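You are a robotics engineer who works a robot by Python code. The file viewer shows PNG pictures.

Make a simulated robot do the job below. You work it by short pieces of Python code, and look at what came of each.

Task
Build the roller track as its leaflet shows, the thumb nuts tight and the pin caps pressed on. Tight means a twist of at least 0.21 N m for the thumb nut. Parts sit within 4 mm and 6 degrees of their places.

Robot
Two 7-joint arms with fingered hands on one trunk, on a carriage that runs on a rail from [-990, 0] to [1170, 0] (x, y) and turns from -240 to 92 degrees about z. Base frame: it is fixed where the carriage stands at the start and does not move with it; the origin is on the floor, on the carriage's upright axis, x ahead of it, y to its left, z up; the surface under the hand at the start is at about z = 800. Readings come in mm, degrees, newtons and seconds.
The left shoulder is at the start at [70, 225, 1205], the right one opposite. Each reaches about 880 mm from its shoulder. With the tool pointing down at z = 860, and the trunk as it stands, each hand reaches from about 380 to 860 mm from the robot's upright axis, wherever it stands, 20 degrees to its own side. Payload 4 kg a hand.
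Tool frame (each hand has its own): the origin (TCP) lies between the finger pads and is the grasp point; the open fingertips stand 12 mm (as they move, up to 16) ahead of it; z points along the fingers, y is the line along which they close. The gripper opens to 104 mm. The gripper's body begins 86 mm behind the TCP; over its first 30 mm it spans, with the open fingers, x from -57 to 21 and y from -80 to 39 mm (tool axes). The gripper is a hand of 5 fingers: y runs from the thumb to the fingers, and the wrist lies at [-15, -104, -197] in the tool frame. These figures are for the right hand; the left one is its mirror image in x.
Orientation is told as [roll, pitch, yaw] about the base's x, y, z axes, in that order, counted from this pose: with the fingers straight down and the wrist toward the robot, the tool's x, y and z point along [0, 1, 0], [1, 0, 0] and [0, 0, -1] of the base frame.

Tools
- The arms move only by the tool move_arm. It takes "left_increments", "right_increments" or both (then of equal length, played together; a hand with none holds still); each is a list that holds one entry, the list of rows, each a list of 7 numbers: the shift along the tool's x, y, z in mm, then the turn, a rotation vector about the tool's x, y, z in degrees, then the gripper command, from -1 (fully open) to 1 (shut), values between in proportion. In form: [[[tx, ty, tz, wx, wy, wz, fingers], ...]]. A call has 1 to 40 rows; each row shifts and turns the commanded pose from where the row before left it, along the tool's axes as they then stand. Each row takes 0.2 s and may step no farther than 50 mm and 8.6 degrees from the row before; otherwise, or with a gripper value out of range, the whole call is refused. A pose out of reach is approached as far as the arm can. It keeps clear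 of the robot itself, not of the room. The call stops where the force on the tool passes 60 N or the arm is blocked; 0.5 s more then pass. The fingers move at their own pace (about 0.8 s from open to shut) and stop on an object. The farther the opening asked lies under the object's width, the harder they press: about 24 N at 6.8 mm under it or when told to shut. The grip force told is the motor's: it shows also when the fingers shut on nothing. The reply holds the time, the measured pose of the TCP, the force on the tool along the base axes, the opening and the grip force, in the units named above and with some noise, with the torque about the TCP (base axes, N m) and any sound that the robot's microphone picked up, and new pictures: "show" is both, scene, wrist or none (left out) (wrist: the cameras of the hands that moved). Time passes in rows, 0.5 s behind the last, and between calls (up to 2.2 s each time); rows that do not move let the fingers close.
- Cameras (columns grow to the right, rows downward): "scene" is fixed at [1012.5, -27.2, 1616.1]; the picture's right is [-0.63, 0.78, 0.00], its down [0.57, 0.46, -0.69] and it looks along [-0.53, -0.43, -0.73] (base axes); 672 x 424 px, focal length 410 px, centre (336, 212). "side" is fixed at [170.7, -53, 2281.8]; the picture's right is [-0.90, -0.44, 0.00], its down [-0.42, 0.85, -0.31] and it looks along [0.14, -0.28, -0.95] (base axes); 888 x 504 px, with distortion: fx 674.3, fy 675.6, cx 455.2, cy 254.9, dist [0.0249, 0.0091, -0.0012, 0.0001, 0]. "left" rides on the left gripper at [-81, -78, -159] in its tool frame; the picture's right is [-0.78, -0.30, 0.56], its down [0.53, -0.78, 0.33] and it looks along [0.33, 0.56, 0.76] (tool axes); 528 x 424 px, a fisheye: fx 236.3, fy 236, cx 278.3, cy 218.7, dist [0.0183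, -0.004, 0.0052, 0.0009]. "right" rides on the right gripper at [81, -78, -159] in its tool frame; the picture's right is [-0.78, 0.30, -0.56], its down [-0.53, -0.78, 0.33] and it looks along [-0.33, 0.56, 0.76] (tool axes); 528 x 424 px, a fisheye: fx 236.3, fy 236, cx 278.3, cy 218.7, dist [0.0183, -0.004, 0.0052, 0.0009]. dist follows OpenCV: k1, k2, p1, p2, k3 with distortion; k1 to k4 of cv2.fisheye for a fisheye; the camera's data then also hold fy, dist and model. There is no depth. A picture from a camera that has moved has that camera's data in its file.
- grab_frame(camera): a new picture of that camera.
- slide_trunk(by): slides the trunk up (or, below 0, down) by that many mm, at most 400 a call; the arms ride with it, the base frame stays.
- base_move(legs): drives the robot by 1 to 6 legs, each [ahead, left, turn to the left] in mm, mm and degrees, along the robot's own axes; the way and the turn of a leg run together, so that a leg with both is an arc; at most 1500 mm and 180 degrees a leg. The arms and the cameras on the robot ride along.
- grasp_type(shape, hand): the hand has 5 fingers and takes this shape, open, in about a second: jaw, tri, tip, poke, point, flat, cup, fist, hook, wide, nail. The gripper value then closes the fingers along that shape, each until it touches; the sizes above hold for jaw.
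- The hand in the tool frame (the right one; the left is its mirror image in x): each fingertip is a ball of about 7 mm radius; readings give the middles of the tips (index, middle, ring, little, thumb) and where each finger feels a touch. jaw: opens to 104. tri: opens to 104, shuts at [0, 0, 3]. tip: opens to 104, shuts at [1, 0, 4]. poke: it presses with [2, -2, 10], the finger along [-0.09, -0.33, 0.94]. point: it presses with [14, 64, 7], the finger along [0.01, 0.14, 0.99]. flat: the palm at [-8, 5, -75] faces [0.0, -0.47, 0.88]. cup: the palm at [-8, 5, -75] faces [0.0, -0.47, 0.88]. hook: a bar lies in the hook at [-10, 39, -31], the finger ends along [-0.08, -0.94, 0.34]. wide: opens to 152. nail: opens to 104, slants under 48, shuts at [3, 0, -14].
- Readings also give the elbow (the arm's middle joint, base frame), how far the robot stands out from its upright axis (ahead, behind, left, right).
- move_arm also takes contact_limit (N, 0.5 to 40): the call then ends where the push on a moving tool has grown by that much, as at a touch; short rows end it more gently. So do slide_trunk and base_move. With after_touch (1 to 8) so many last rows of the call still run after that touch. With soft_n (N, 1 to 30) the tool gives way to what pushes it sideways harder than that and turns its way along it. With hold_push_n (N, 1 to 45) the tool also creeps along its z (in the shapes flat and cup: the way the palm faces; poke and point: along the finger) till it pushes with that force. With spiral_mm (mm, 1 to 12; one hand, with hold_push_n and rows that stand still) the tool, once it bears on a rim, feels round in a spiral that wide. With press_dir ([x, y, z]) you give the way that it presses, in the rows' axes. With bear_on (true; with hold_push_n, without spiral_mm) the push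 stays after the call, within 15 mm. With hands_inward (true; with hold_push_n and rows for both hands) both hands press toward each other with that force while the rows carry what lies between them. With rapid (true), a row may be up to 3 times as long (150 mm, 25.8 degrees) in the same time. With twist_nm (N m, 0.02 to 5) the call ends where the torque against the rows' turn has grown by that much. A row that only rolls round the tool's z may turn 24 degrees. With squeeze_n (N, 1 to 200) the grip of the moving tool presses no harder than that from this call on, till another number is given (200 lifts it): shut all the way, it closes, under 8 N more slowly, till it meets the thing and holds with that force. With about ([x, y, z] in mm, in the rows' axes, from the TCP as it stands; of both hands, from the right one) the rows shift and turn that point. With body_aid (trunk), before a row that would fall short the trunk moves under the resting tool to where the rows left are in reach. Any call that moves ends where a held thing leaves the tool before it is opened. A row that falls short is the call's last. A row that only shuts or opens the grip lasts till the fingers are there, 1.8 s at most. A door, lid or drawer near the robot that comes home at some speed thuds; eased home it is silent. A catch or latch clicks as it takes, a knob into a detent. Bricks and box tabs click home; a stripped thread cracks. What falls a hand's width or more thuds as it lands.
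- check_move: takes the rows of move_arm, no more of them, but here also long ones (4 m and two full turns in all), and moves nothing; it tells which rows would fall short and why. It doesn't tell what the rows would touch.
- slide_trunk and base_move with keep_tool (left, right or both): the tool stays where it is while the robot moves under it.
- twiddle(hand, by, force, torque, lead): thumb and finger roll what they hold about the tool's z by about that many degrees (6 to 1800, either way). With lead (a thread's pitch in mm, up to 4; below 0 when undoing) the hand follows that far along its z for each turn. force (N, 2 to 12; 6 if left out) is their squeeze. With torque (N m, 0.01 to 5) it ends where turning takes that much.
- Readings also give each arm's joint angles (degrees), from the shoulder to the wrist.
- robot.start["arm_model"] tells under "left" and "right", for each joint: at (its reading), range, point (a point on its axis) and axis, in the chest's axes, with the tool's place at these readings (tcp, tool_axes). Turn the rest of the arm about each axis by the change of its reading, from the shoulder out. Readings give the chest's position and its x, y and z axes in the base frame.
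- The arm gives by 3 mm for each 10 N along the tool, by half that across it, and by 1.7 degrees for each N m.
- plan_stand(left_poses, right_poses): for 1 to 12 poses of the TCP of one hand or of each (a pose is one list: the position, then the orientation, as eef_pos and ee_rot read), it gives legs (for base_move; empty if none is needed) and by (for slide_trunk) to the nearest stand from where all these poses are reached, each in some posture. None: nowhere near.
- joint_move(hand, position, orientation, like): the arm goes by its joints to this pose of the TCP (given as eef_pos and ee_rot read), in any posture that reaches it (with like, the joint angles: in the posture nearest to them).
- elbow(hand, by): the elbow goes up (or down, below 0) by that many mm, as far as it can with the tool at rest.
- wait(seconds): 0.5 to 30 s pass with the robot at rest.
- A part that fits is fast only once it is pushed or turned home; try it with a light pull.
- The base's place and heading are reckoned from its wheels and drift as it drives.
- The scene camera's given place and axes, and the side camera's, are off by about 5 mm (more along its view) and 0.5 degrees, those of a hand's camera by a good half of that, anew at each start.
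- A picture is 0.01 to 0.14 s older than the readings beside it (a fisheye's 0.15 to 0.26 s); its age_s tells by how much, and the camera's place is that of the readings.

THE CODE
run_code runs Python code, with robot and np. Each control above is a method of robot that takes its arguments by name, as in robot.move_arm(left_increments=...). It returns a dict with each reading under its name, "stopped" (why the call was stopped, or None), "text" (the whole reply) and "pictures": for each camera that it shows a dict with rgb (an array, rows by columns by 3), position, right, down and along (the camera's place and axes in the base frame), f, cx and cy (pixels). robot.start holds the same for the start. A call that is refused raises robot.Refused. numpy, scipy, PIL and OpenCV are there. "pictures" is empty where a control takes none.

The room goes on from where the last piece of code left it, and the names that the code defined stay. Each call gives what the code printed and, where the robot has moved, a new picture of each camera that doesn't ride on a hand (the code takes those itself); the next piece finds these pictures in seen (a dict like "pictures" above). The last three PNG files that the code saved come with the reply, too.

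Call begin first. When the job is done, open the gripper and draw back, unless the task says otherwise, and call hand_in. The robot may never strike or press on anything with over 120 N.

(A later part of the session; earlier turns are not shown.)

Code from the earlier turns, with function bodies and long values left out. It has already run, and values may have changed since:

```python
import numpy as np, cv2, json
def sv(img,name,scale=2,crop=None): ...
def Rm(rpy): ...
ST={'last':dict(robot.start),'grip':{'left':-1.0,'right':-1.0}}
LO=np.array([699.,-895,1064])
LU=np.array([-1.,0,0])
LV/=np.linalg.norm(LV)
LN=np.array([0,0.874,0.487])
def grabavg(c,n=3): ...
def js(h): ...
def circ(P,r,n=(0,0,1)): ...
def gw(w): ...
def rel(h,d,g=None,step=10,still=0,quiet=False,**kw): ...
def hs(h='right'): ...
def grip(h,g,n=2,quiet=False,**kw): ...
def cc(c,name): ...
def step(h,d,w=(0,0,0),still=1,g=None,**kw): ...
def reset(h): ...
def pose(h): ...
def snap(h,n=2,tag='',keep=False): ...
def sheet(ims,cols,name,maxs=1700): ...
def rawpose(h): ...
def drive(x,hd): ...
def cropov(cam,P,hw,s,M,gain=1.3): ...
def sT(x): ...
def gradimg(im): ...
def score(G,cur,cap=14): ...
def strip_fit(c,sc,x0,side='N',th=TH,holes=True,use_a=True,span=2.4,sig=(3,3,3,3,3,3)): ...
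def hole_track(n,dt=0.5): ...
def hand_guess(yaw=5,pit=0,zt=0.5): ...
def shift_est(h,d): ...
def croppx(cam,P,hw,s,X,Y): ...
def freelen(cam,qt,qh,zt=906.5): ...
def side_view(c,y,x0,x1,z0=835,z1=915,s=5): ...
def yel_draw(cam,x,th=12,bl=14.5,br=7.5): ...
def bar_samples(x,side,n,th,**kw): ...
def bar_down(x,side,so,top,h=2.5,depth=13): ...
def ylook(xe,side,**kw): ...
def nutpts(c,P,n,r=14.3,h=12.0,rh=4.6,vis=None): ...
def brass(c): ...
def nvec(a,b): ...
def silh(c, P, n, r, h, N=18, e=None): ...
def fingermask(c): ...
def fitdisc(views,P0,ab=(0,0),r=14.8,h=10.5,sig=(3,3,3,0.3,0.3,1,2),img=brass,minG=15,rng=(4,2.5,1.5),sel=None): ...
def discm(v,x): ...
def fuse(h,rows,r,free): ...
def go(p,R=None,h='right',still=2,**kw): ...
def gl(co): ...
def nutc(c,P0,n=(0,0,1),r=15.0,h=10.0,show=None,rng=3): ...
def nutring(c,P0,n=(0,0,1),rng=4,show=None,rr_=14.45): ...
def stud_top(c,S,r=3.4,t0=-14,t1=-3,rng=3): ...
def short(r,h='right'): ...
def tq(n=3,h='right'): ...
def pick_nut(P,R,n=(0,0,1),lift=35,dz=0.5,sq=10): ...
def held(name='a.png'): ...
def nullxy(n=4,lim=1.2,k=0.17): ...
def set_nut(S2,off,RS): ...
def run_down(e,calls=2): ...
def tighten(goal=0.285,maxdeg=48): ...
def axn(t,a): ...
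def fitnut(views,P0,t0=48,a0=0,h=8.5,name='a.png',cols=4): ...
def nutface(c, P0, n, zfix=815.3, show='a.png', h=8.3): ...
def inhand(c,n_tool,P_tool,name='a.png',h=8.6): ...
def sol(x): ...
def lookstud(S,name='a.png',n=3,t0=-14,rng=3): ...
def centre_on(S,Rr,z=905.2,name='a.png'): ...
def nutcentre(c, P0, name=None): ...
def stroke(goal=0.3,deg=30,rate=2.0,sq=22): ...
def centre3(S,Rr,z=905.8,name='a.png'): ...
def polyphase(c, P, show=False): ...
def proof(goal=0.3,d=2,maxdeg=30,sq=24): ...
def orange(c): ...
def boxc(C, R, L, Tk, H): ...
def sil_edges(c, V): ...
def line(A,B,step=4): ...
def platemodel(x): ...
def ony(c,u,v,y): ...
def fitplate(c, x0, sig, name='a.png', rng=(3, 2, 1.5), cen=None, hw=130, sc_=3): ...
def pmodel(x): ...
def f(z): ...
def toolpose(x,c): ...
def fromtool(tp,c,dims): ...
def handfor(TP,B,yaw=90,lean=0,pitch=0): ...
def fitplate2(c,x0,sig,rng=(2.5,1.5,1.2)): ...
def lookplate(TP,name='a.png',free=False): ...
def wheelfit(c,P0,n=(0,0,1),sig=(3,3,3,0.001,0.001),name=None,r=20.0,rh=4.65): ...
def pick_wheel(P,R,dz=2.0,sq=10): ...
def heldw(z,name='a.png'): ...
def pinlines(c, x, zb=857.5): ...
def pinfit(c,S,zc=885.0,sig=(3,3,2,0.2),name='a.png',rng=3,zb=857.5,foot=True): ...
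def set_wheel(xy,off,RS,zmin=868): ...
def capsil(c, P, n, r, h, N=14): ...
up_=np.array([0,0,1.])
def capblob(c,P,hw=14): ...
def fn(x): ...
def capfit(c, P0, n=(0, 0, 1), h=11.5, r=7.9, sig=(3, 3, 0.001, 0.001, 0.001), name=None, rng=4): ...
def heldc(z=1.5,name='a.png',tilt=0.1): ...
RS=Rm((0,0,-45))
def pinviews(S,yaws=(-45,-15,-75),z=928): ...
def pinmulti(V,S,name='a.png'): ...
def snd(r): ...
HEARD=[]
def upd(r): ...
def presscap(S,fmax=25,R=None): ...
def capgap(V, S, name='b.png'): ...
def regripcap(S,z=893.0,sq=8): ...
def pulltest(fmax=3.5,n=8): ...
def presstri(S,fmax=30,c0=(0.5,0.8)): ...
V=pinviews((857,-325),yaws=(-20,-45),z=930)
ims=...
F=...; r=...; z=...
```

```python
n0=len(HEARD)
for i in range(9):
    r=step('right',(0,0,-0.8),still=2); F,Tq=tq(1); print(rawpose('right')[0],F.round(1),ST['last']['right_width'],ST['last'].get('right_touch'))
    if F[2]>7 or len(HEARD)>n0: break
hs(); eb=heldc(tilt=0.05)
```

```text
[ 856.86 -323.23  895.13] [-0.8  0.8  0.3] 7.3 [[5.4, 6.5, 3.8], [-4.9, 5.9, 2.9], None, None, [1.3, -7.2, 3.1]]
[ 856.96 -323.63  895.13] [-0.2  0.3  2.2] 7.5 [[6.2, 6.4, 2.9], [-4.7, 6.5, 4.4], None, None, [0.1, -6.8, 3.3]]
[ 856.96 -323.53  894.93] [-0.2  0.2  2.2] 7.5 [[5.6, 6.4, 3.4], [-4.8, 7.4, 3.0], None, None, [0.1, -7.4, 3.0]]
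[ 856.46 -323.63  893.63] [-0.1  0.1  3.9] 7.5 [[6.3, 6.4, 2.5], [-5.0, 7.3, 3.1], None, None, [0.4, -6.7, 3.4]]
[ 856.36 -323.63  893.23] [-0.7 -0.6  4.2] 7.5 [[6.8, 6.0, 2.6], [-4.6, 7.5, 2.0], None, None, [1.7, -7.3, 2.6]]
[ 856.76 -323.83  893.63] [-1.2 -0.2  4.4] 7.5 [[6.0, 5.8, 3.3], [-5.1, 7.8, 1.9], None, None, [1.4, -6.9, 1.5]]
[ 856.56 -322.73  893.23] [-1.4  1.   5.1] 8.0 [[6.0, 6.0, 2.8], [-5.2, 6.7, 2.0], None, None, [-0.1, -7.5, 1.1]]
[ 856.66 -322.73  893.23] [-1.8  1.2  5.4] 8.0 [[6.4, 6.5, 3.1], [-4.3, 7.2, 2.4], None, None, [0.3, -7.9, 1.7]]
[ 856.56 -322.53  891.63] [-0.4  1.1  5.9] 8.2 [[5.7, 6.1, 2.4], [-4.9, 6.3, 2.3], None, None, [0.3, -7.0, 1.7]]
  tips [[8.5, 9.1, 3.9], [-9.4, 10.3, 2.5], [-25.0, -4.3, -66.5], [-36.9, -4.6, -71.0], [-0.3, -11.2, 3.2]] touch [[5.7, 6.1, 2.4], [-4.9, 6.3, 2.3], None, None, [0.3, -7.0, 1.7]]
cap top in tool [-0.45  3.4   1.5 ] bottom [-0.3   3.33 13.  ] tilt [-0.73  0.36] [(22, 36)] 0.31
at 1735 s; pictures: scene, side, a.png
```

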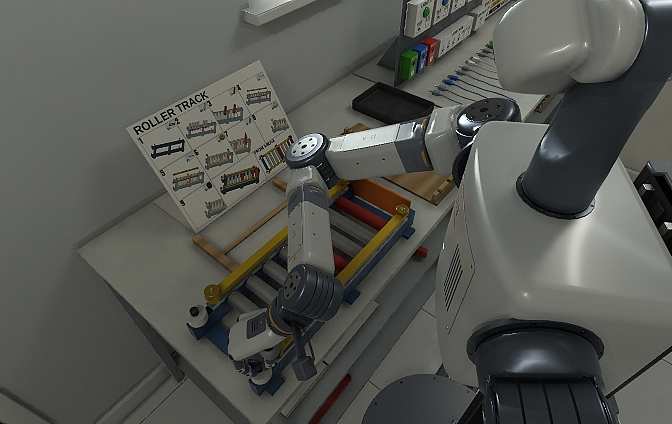

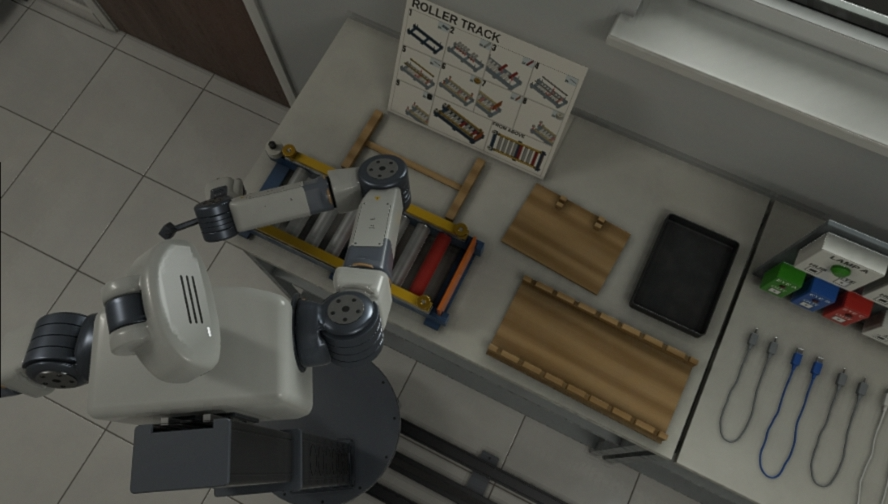

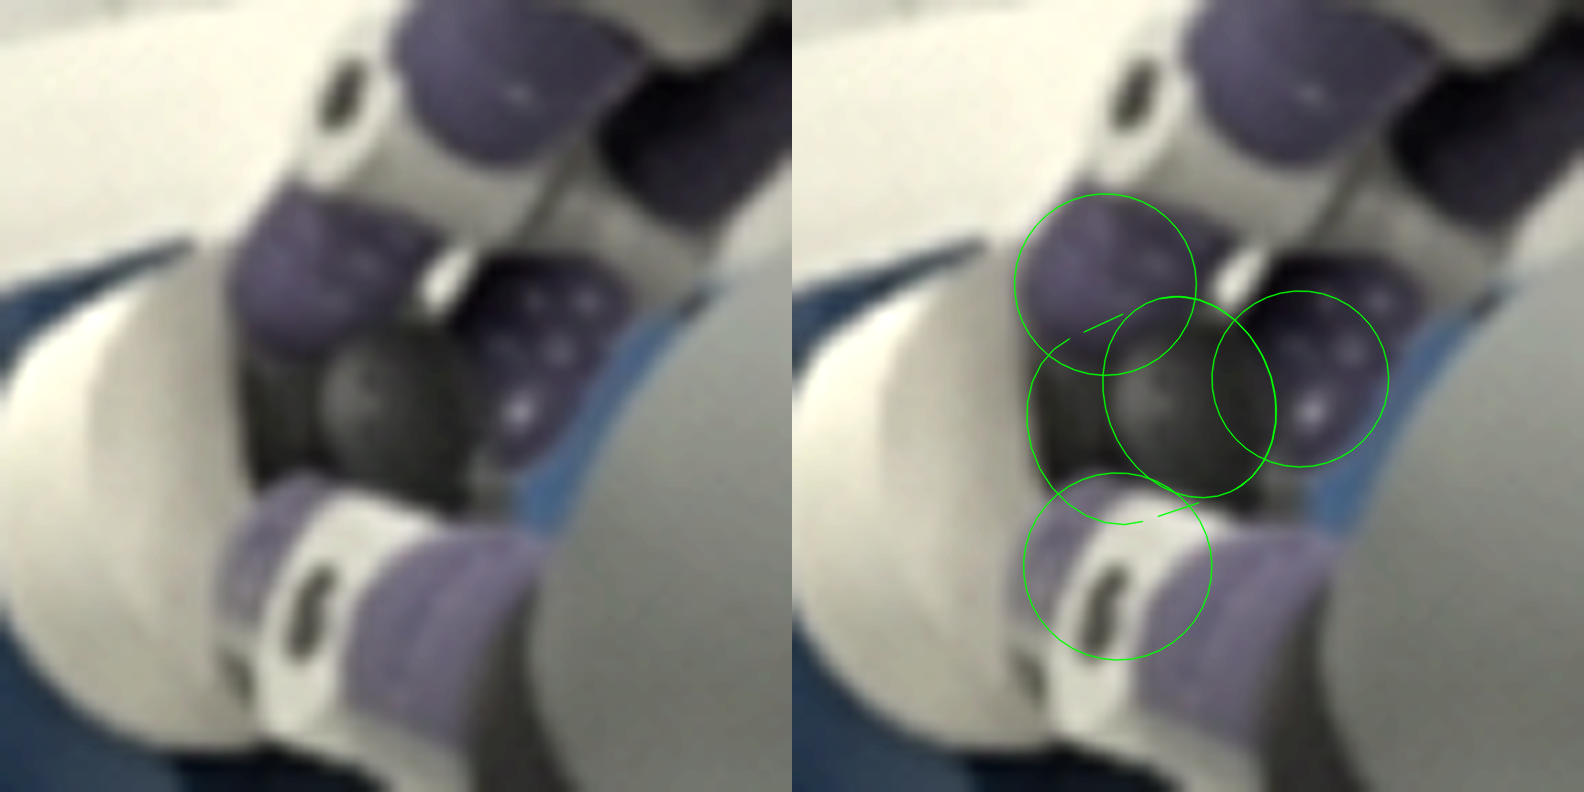

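```python
step('right',(0,0,2.0),still=1)
grip('right',gw(30),3); reset('right'); hs()
rel('right',(0,0,25),step=5,contact_limit=3,still=1)
go(np.array([857,-324,925.]),RS,step=12); upd(robot.wait(seconds=0.5)); V3=[snap('right',4)]
x=capgap(V3,(856.5,-323.7))
P,n,info=capfit(V3[0],[856.5,-323.7,891.5],sig=(3,3,0.001,0.05,0.05),name='a.png'); print(P,n,info)
SC2=cc(grabavg('scene',8),'scene'); print(HEARD)
```

```text
>>> heard snap at 1736.9
right t 1736.9 p [855.1, -324.6, 891.1] r [-0.3, 0.0, -44.9] F [0.5, -0.2, -0.8] T [0.0, -0.04, -0.02] w 31.1 g 0.1
   heard snap
  tips [[9.6, 21.8, 4.3], [-8.6, 21.8, 4.3], [-25.7, -6.3, -55.1], [-35.9, -7.5, -62.2], [-0.6, -23.3, 3.3]] touch None
right t 1738.4 p [855.9, -323.2, 916.2] r [-0.3, 0.0, -44.9] F [-0.1, 0.0, -0.3] T [-0.02, -0.02, -0.01] w 31.1 g 0.1
cap rim top z 889.9195595367114 bottom 878.6195595367114 [   0.42   -1.1    20.77  856.23 -324.38] 0.13 1.279160212339017
[ 856.61 -324.1   891.5 ] [0.   0.08 1.  ] {'n': [(31, 36)], 'med': 0.09, 'sd': array([0.16, 0.23, 0.  , 0.02, 0.03])}
[(1736.9, 'snap')]
at 1740 s; pictures: scene, side, b.png, a.png
```

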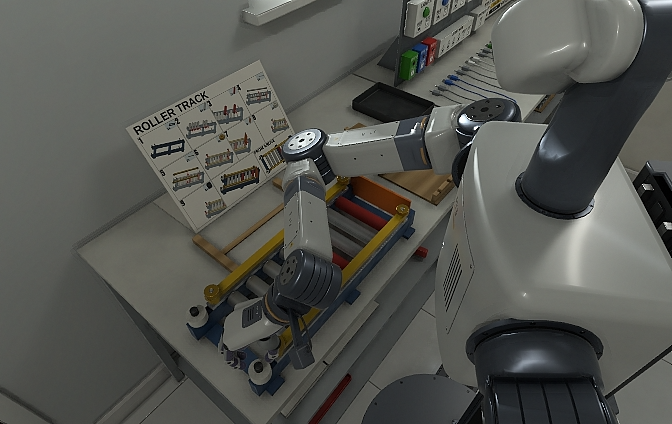

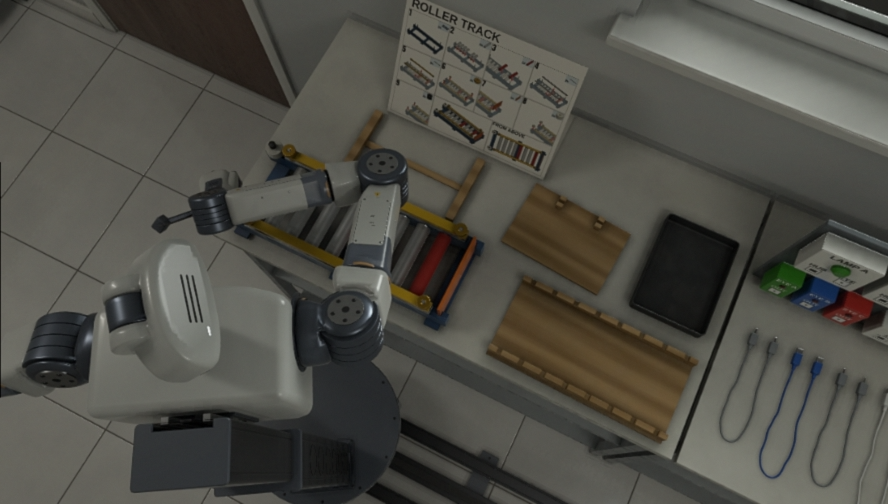

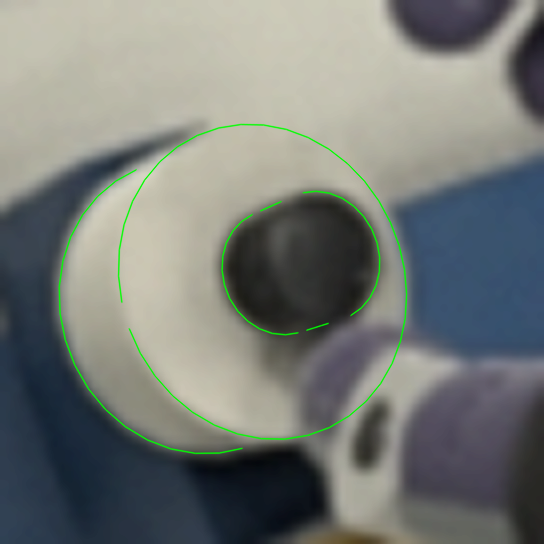

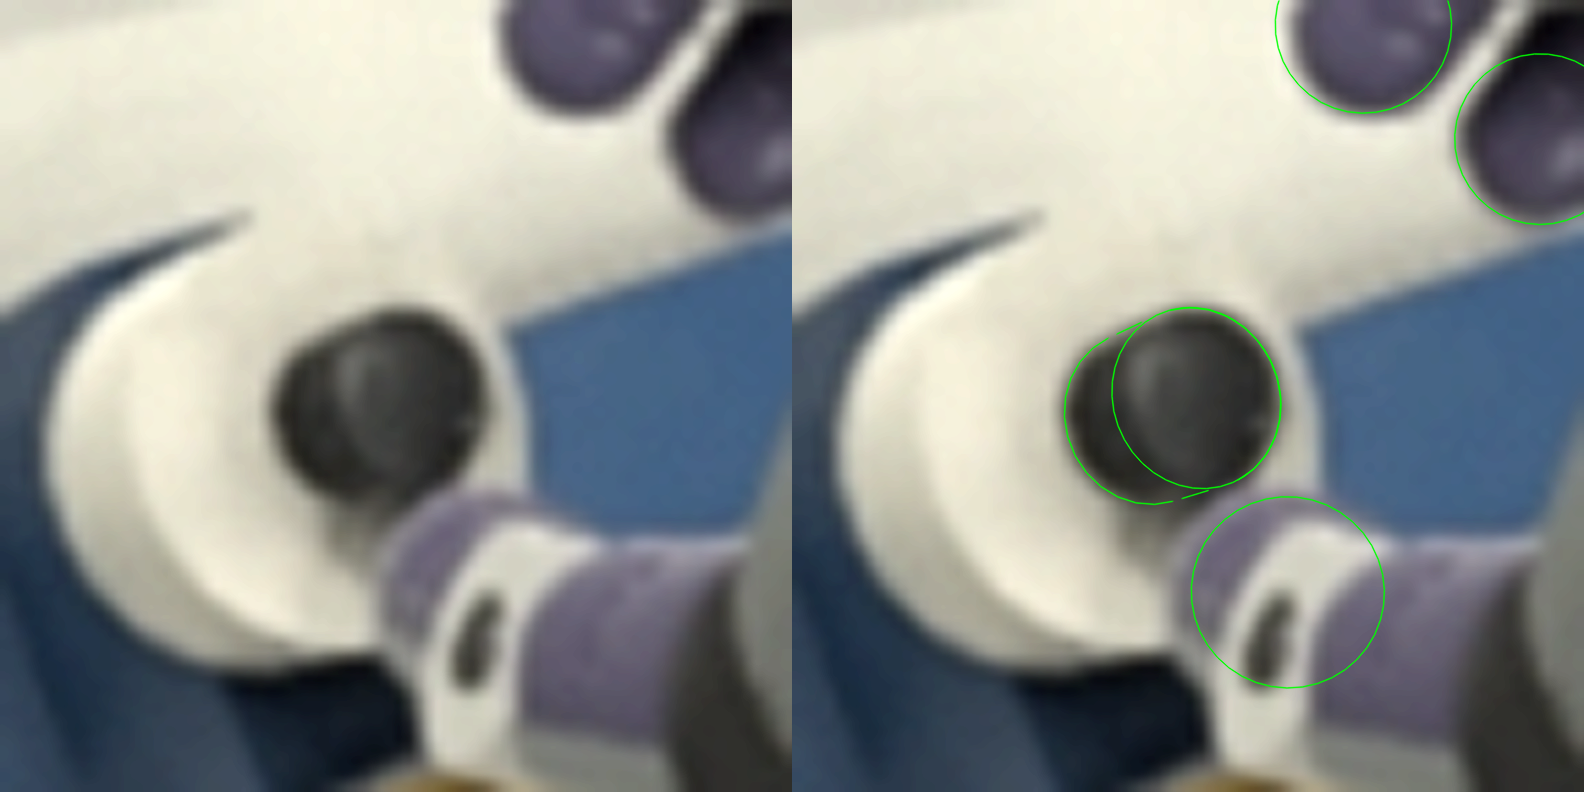

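```python
grip('right',1,3,squeeze_n=20,quiet=True); hs()
presstri((856.6,-324.0))
rel('right',(0,0,5),step=8,quiet=True)
grip('right',gw(50),4,quiet=True); hs()
V4=[]
for yw in(-20,-45):
    go(np.array([857,-324,925.]),Rm((0,0,yw)),step=12); upd(robot.wait(seconds=0.5)); V4.append(snap('right',4))
x=capgap(V4,(856.5,-323.7))
P,n,info=capfit(V4[1],[856.5,-323.7,891.5],sig=(3,3,0.001,0.05,0.05),name='a.png'); print(P,n,info); print(HEARD)
```

```text
tips [[9.0, 2.7, 4.6], [-10.4, 0.9, 3.5], [-25.1, -6.7, -60.3], [-35.6, -7.9, -67.1], [0.3, -1.9, 1.1]] touch None
  tips [[9.1, 1.6, 3.7], [-10.4, 0.9, 3.5], [-25.3, -4.2, -65.8], [-37.9, -5.8, -71.6], [0.6, -0.9, 1.5]] touch None
touch True [ 856.26 -324.43  908.23] [-0.21 -0.21  0.66]
  tips [[9.1, 1.6, 3.7], [-10.4, 0.9, 3.5], [-25.3, -4.2, -65.8], [-36.4, -5.2, -69.5], [0.6, -0.9, 1.5]] touch None
[856.0, -324.9, 908.5] [-0.5  0.4  2.1] 0.1 None
[855.9, -324.6, 908.3] [-1.1  0.6  5.9] 0.1 None
[856.1, -324.6, 908.3] [-1.8  1.5  8.4] 0.1 [None, None, None, None, [0.8, -1.4, 4.4]]
[855.7, -324.4, 907.3] [-1.3  0.4 10.3] 0.1 [None, None, None, None, [0.9, -1.1, 5.4]]
[855.8, -324.4, 907.2] [-2.6  0.8 12.4] 0.1 [None, None, None, None, [1.2, -1.7, 5.5]]
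[855.8, -324.1, 907.1] [-3.5  0.9 16.5] 0.1 [None, None, None, None, [1.1, -1.7, 5.6]]
[855.7, -324.0, 907.1] [-3.9  1.  18.8] 0.1 [None, None, None, None, [1.1, -1.7, 6.6]]
[857.0, -322.4, 907.0] [-4.6  0.8 21.9] 0.1 [None, None, None, None, [1.2, -1.0, 6.7]]
[857.0, -322.2, 906.9] [-4.8  0.5 24.6] 0.1 [None, None, None, None, [1.6, -1.5, 7.0]]
[856.8, -322.2, 906.9] [-3.7  0.5 25.6] 0.1 [None, None, None, None, [1.2, -1.1, 7.1]]
[856.8, -322.2, 906.8] [-4.4  0.9 29. ] 0.1 [None, None, None, None, [1.1, -0.8, 7.6]]
[856.8, -322.1, 906.8] [-4.4  1.1 32.2] 0.1 [None, None, None, None, [0.4, -1.5, 6.5]]
  tips [[9.1, 3.0, 4.4], [-10.4, 0.9, 3.5], [-25.3, -4.2, -65.8], [-36.4, -5.2, -69.5], [-0.7, 0.2, 0.8]] touch [None, None, None, None, [0.4, -1.5, 6.5]]
  tips [[9.1, 3.0, 4.4], [-10.4, 0.9, 3.5], [-25.3, -4.2, -65.8], [-36.4, -5.2, -69.5], [-0.7, -0.3, 0.8]] touch None
  tips [[8.8, 31.6, 3.2], [-7.8, 32.1, 4.1], [-25.2, -6.5, -56.1], [-36.0, -8.5, -61.8], [0.7, -32.8, 2.8]] touch None
cap rim top z 891.4440893189316 bottom 880.1440893189316 [   0.32   -0.21   20.91  856.33 -323.98  856.33 -324.52] 0.13 0.5469326677883407
[ 856.59 -324.39  891.5 ] [-0.01  0.06  1.  ] {'n': [(36, 36)], 'med': 0.1, 'sd': array([0.16, 0.24, 0.  , 0.02, 0.03])}
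[(1736.9, 'snap')]
at 1762 s; pictures: scene, side, b.png, a.png
```

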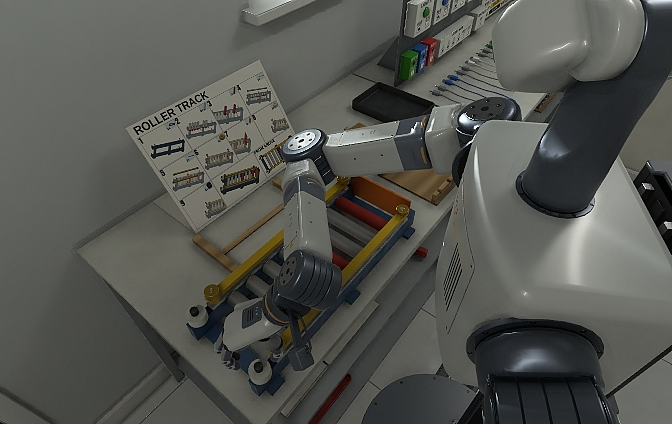

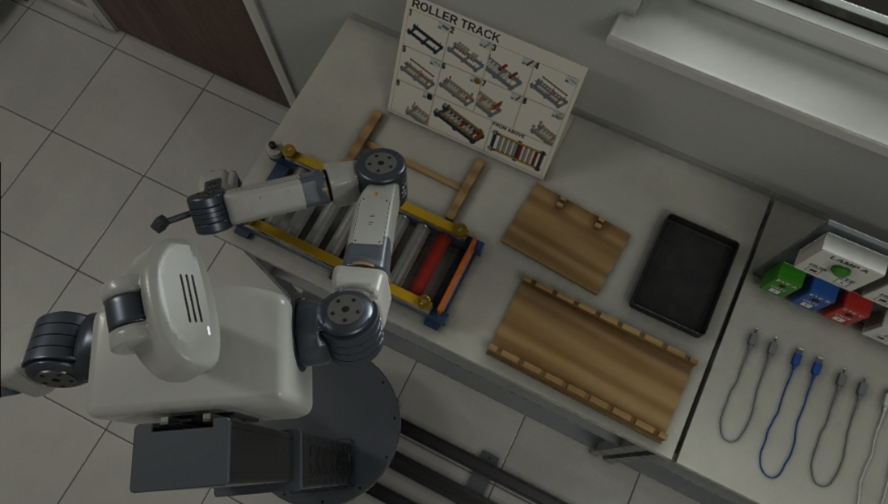

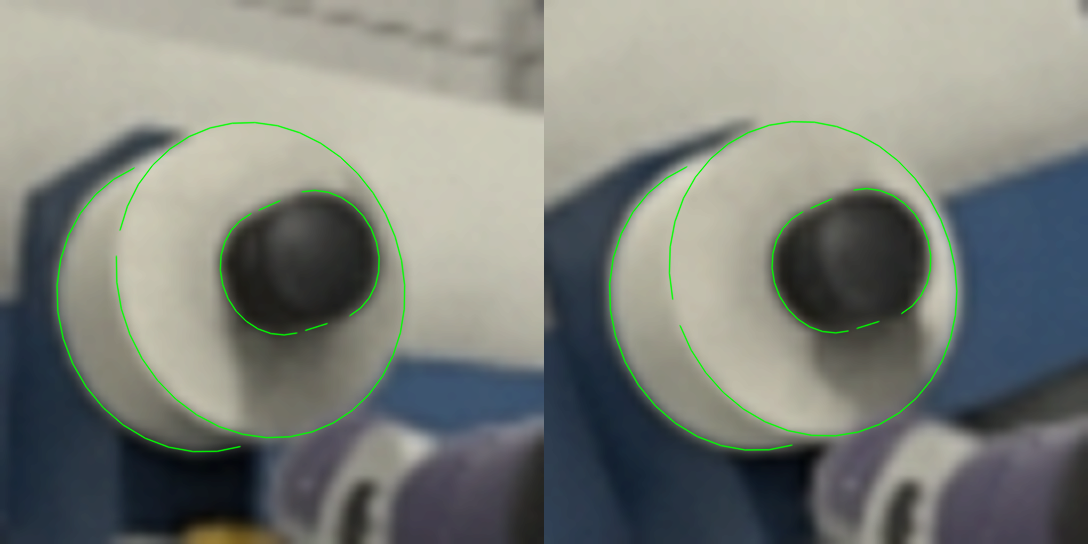

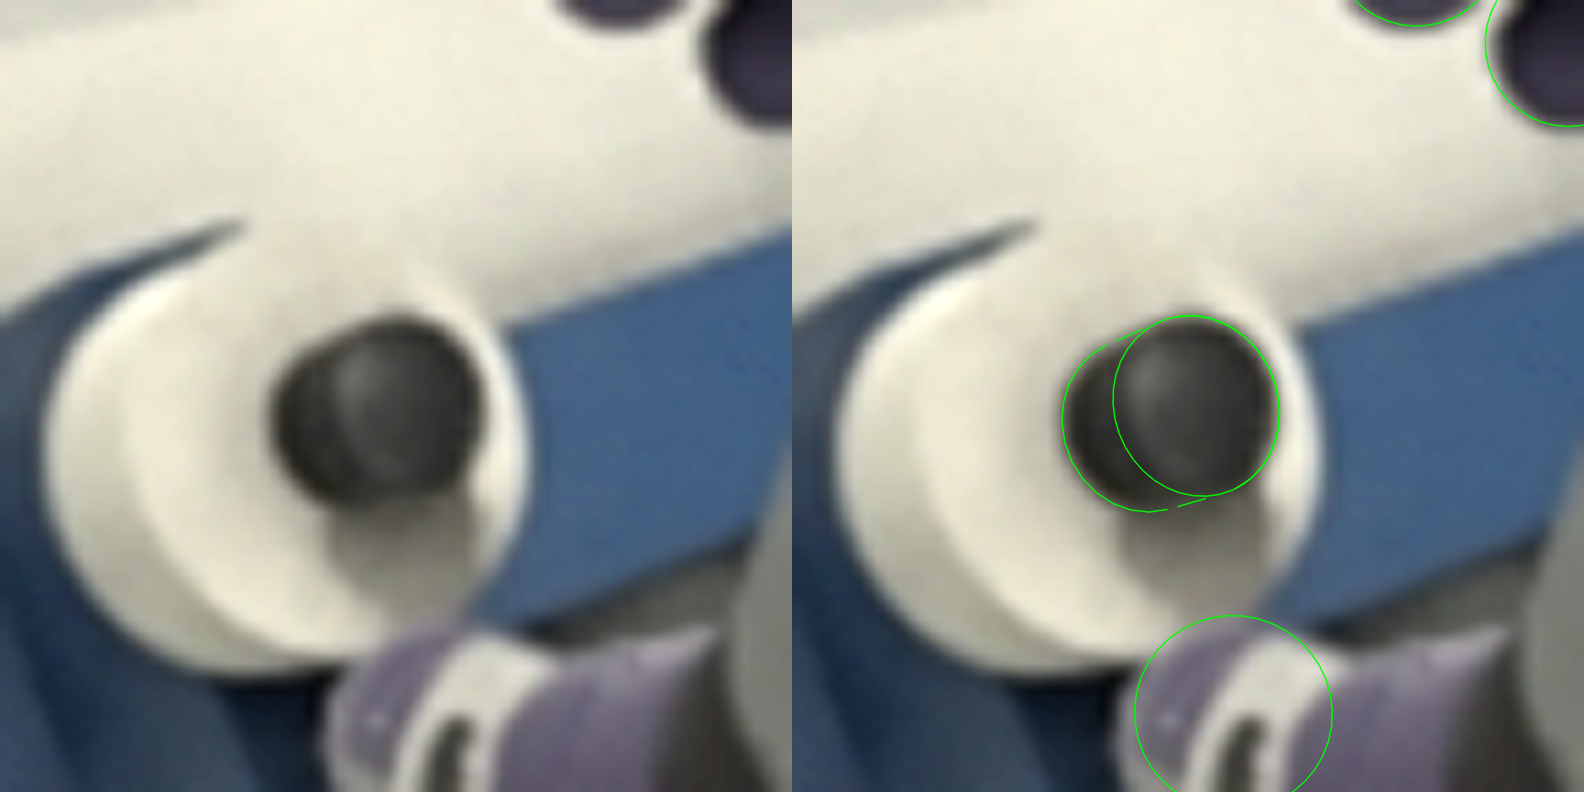

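```python
regripcap((856.6,-324.2))
pulltest(fmax=2.8)
step('right',(0,0,-2.0),still=2); print(tq(1)[0])
grip('right',gw(30),3); reset('right')
rel('right',(0,0,25),step=5,contact_limit=3,still=1,quiet=True)
grip('right',gw(50),3,quiet=True)
V4=[]
for yw in(-20,-45):
    go(np.array([857,-324,925.]),Rm((0,0,yw)),step=12); upd(robot.wait(seconds=0.5)); V4.append(snap('right',4))
x=capgap(V4,(856.5,-323.7)); print(HEARD)
```

```text
None
[ 857.11 -324.14  891.8 ] in tool [1.06 0.88 1.01]
right t 1768.3 p [854.8, -323.5, 891.9] r [-0.2, 0.1, -45.1] F [-1.5, 1.1, 1.2] T [0.04, 0.01, -0.02] w 6.1 g 7.2
  tips [[8.3, 10.8, 3.2], [-9.6, 9.9, 4.4], [-24.7, -6.7, -62.9], [-35.3, -6.8, -68.8], [0.3, -11.6, 2.7]] touch [[4.9, 7.1, 3.4], [-5.0, 6.5, 3.5], None, None, [0.3, -6.8, 2.2]]
[-0.96  1.46  0.01]
[ 855.06 -323.03  891.63] [-1.7  1.9 -0.1] 5.9
[ 855.56 -324.23  891.93] [-1.   2.3 -1.6] 4.8
[ 855.36 -324.43  891.93] [-1.1  2.4 -1.8] 5.3
[ 855.36 -324.43  891.93] [-1.3  2.1 -1.8] 5.3
[ 856.26 -323.83  892.93] [-1.4  1.7 -5.2] 5.4
[-1.08  1.44 -2.82]
right t 1780.7 p [855.8, -323.8, 895.0] r [-0.2, 0.1, -45.1] F [0.4, -0.6, 0.2] T [0.03, 0.03, -0.02] w 31.4 g 0.1
cap rim top z 891.3476510343828 bottom 880.0476510343829 [   0.48   -0.34   20.77  856.34 -324.43  856.16 -324.03] 0.11 0.5660764370308515
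[(1736.9, 'snap')]
at 1788 s; pictures: scene, side, a.png, b.png
```

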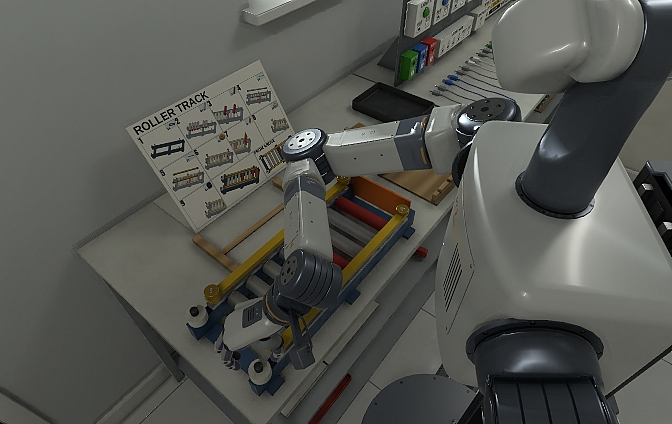

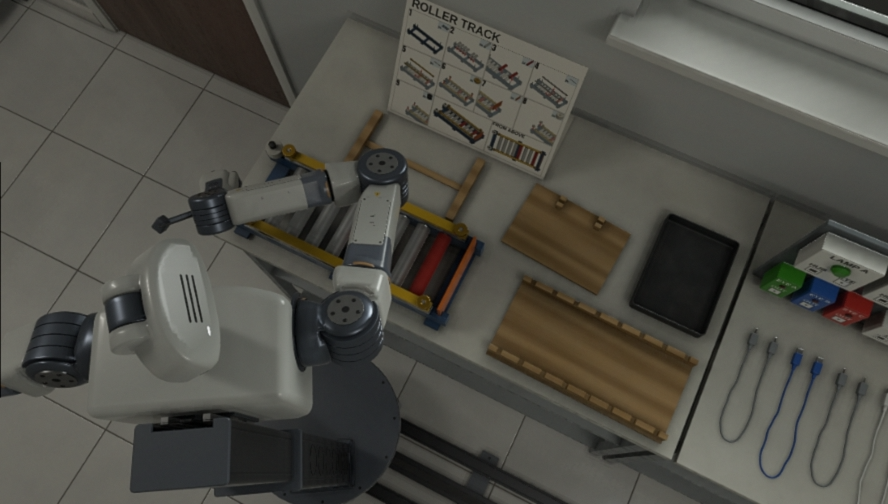

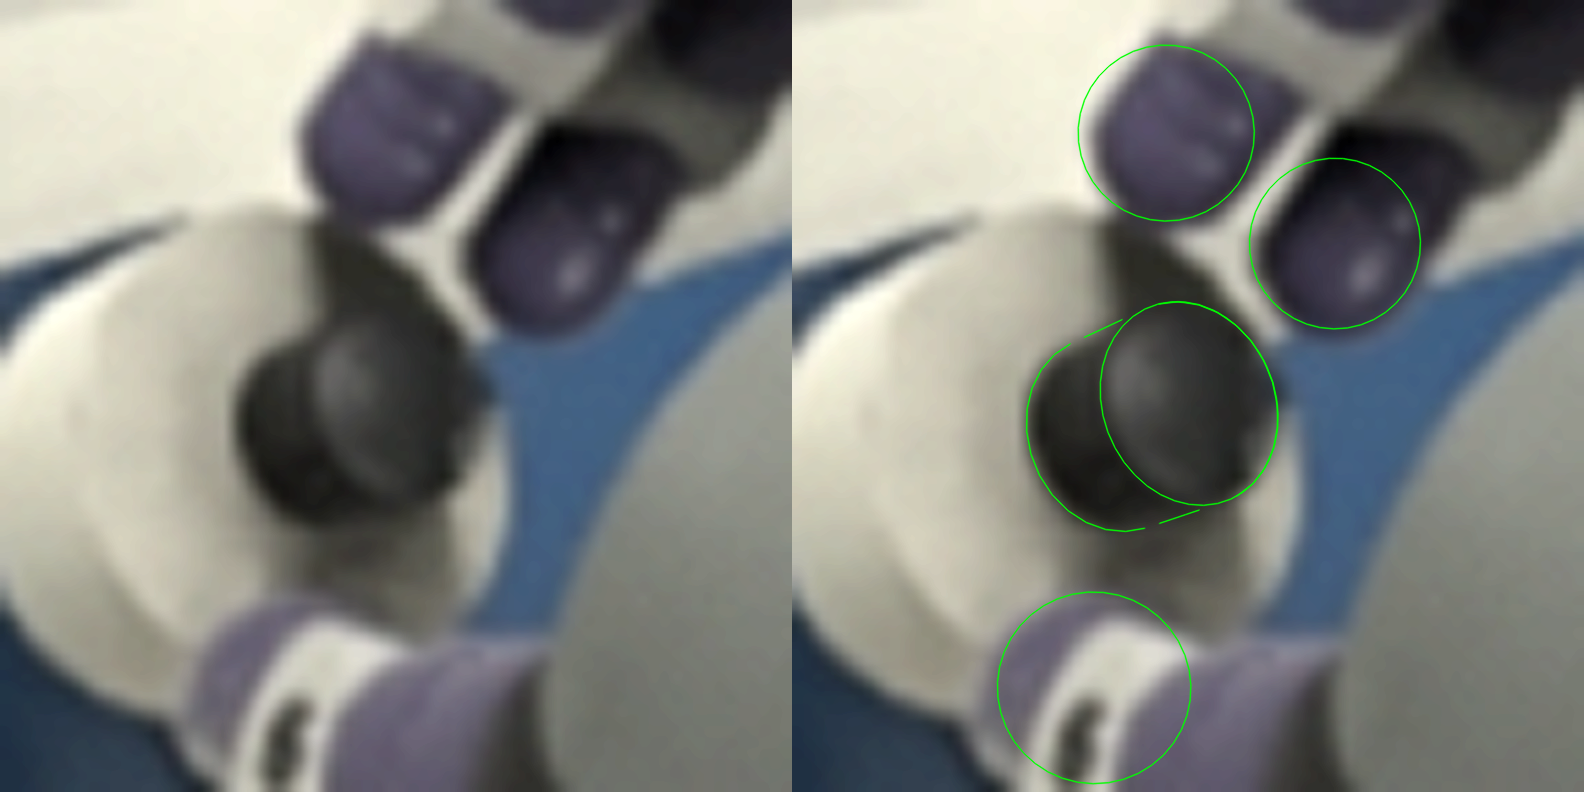

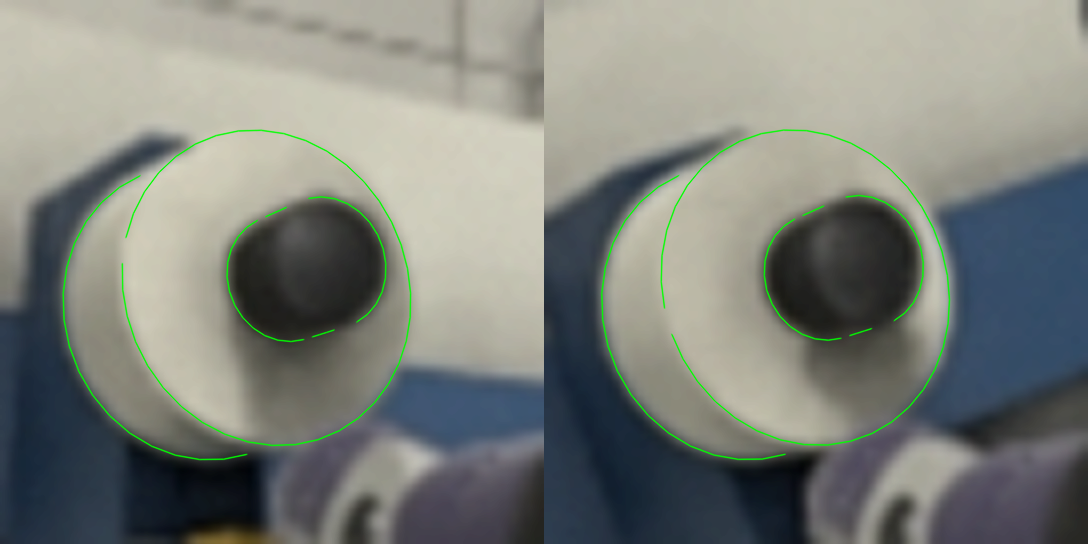

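```python
go((857,-330,985),RS,step=20); go((835,-420,1000),RS,step=25); js('right')
FV=[snap('right',4)]
drive(360,-59.5); p=pose('right')[0]
go((620,-540,1010),RS,step=25); js('right'); FV.append(snap('right',4))
go((500,-660,1000),Rm((0,0,-70)),step=25); js('right'); FV.append(snap('right',4))
sv(FV[1]['rgb'],'a.png',3); sv(FV[2]['rgb'],'b.png',3)
print(LO,LU,LV,LN)
```

```text
right q [74.8, 24.4, -76.0, 117.3, 45.1, -91.7, 71.0] elbow [473.8, -502.5, 1127.5]
[358.4, 2.4, -59.7] None [ 359.17    1.55 1206.83]
left t 1792.7 p [989.4, -97.1, 1079.2] r [0.1, 0.0, -59.8] F [0.6, 1.2, 0.2] T [0.0, 0.02, -0.03] w 103.8 g 0.1
right t 1792.7 p [614.0, -422.4, 1000.2] r [0.1, -0.2, -45.0] F [-0.4, -0.2, 0.3] T [-0.01, 0.0, 0.02] w 49.4 g 0.1
right q [77.0, 29.3, -73.0, 101.0, 50.8, -80.0, 53.9] elbow [220.4, -508.7, 1142.4]
right q [74.5, 42.9, -69.9, 97.2, 47.6, -82.1, 60.9] elbow [139.2, -503.5, 1143.2]
[ 699. -895. 1064.] [-1.  0.  0.] [ 0.    0.49 -0.87] [0.   0.87 0.49]
at 1796 s; pictures: scene, side, a.png, b.png
```

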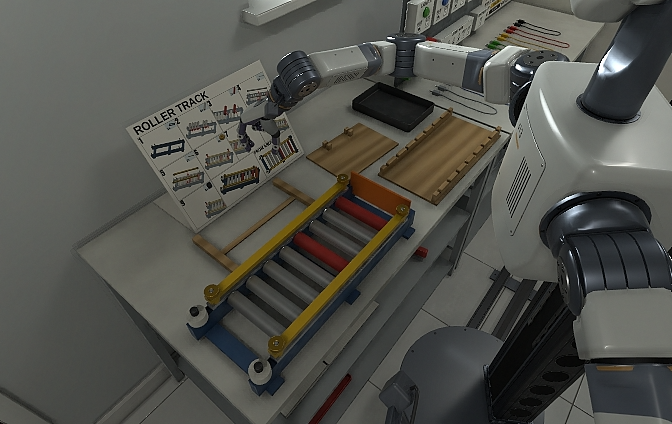

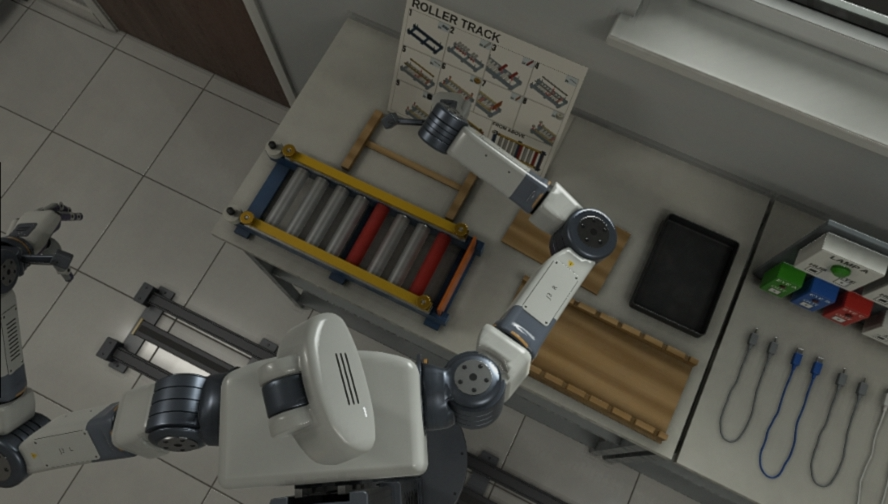

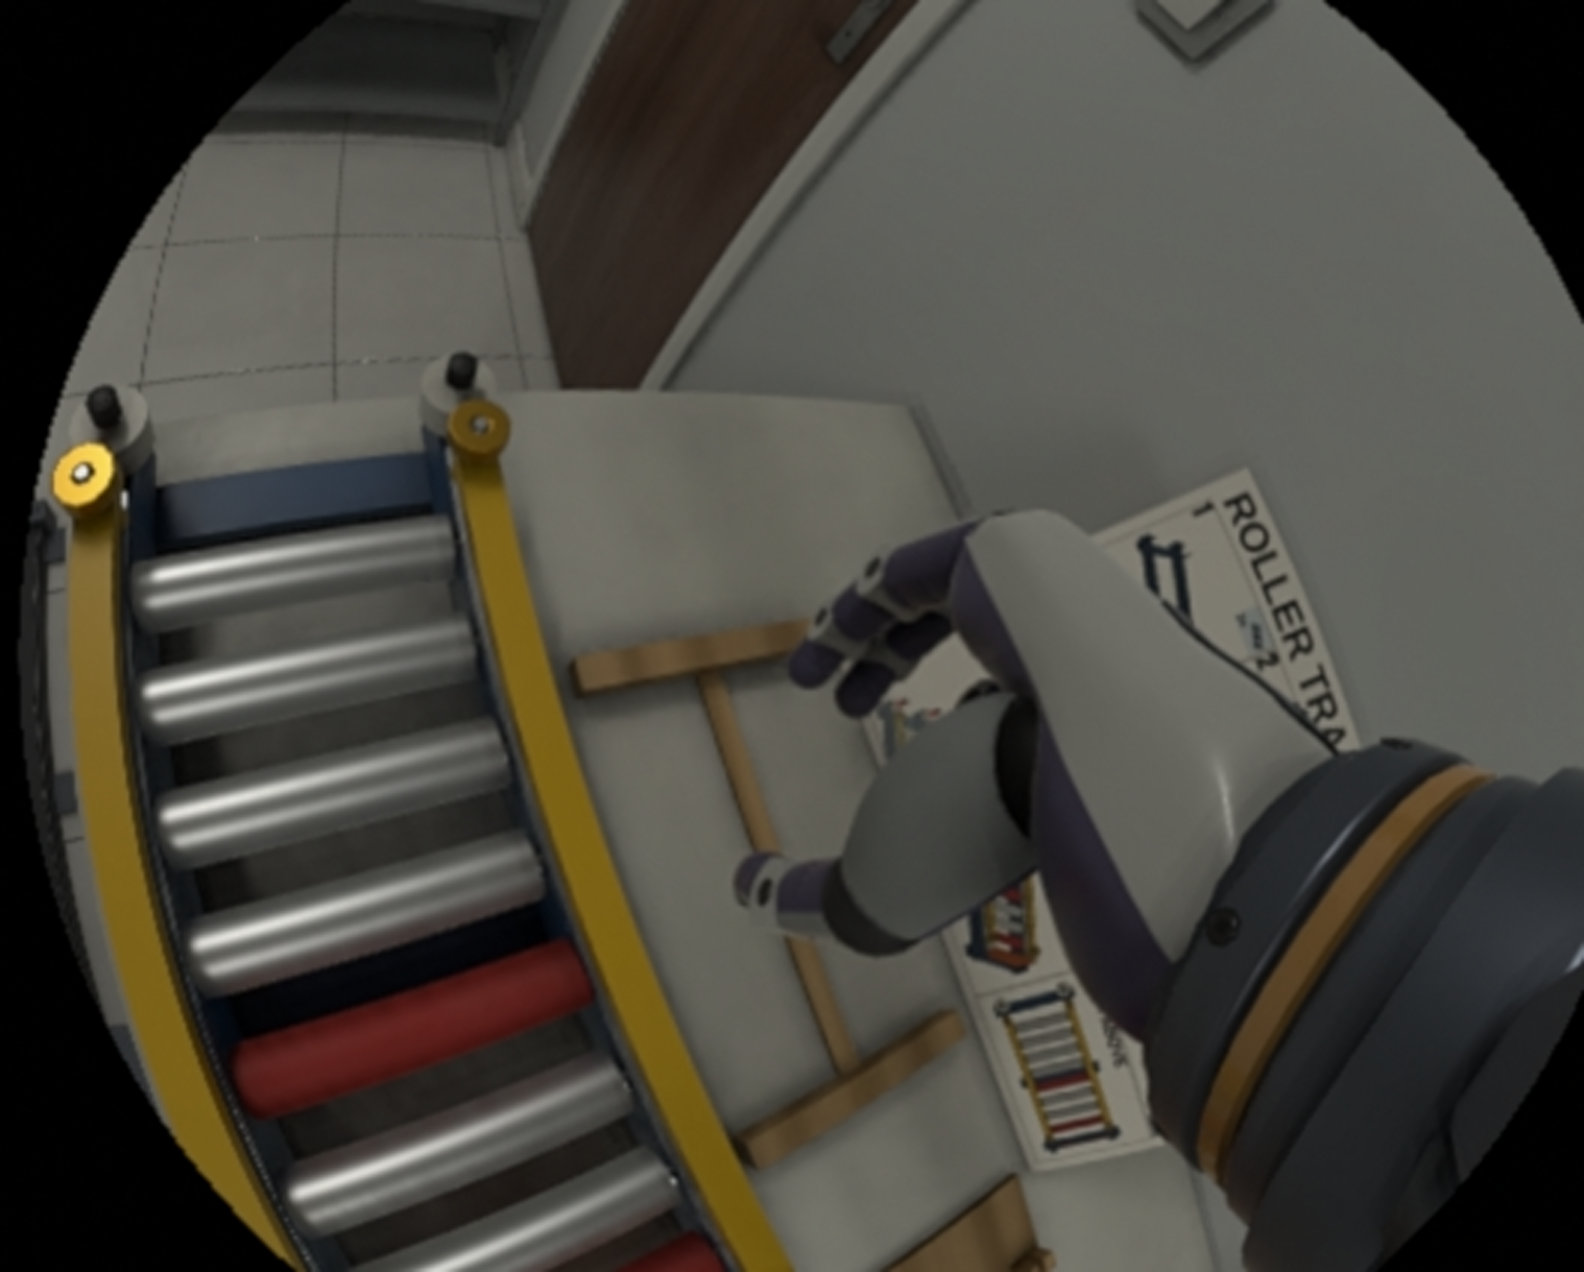

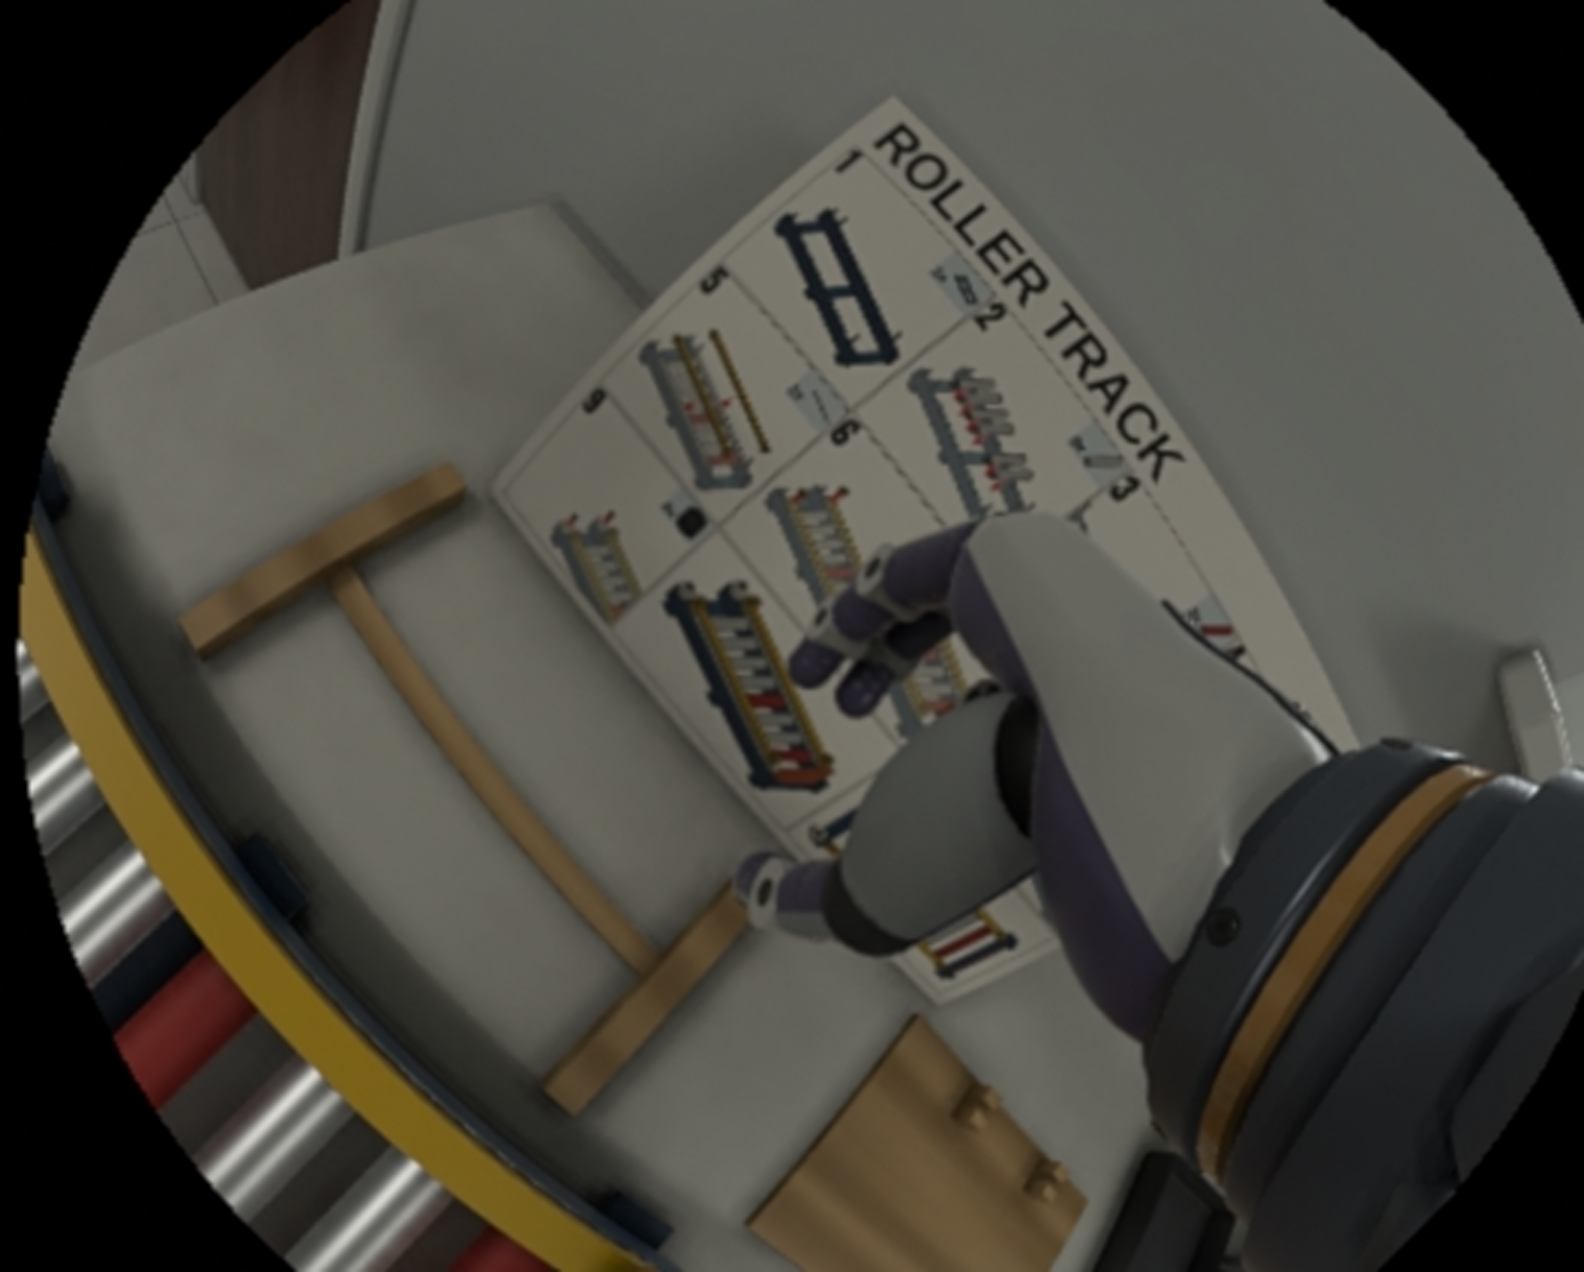

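```python
go((560,-520,1050),RS,step=25); go((590,-400,1060),RS,step=25); js('right')
upd(robot.grasp_type(shape='jaw',hand='right')); reset('right'); ST['grip']['right']=-1
grip('right',-1,3,squeeze_n=200)
drive(-100,-59.5); js('right')
s1=cc(grabavg('scene',6),'scene'); d1=cc(grabavg('side',6),'side')
P0s=robot.start['pictures']; print(list(P0s))
sheet([cv2.resize(P0s['side']['rgb'],None,fx=1.6,fy=1.6,interpolation=cv2.INTER_CUBIC),cv2.resize(np.uint8(d1['rgb']),None,fx=1.6,fy=1.6,interpolation=cv2.INTER_CUBIC)],1,'a.png')
sv(np.uint8(np.clip(s1['rgb']*1.3,0,255)),'b.png',5,crop=(140,110,480,410)); print(HEARD)
```

```text
right q [81.5, 24.2, -71.3, 122.5, 54.3, -99.3, 73.8] elbow [254.5, -506.8, 1163.2]
right t 1801.6 p [591.2, -399.5, 1059.7] r [-0.1, 0.0, -45.0] F [-0.4, 0.2, 0.5] T [0.03, 0.04, 0.02] w 99.1 g 0.0
[-105.6, -0.9, -59.5] None [-100.73    1.92 1205.13]
left t 1804.8 p [529.7, -98.0, 1080.5] r [0.1, -0.1, -59.8] F [-0.2, 1.3, -0.5] T [0.0, 0.0, 0.01] w 103.8 g 0.1
right t 1804.8 p [131.5, -401.0, 1059.8] r [-0.1, 0.0, -45.0] F [0.4, -0.1, -0.4] T [0.02, -0.03, 0.04] w 99.1 g 0.1
right q [81.5, 24.3, -71.2, 122.6, 54.4, -99.3, 73.7] elbow [-204.9, -507.7, 1163.9]
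['scene', 'right', 'left', 'side']
[(1736.9, 'snap')]
at 1805 s; pictures: scene, side, a.png, b.png
```

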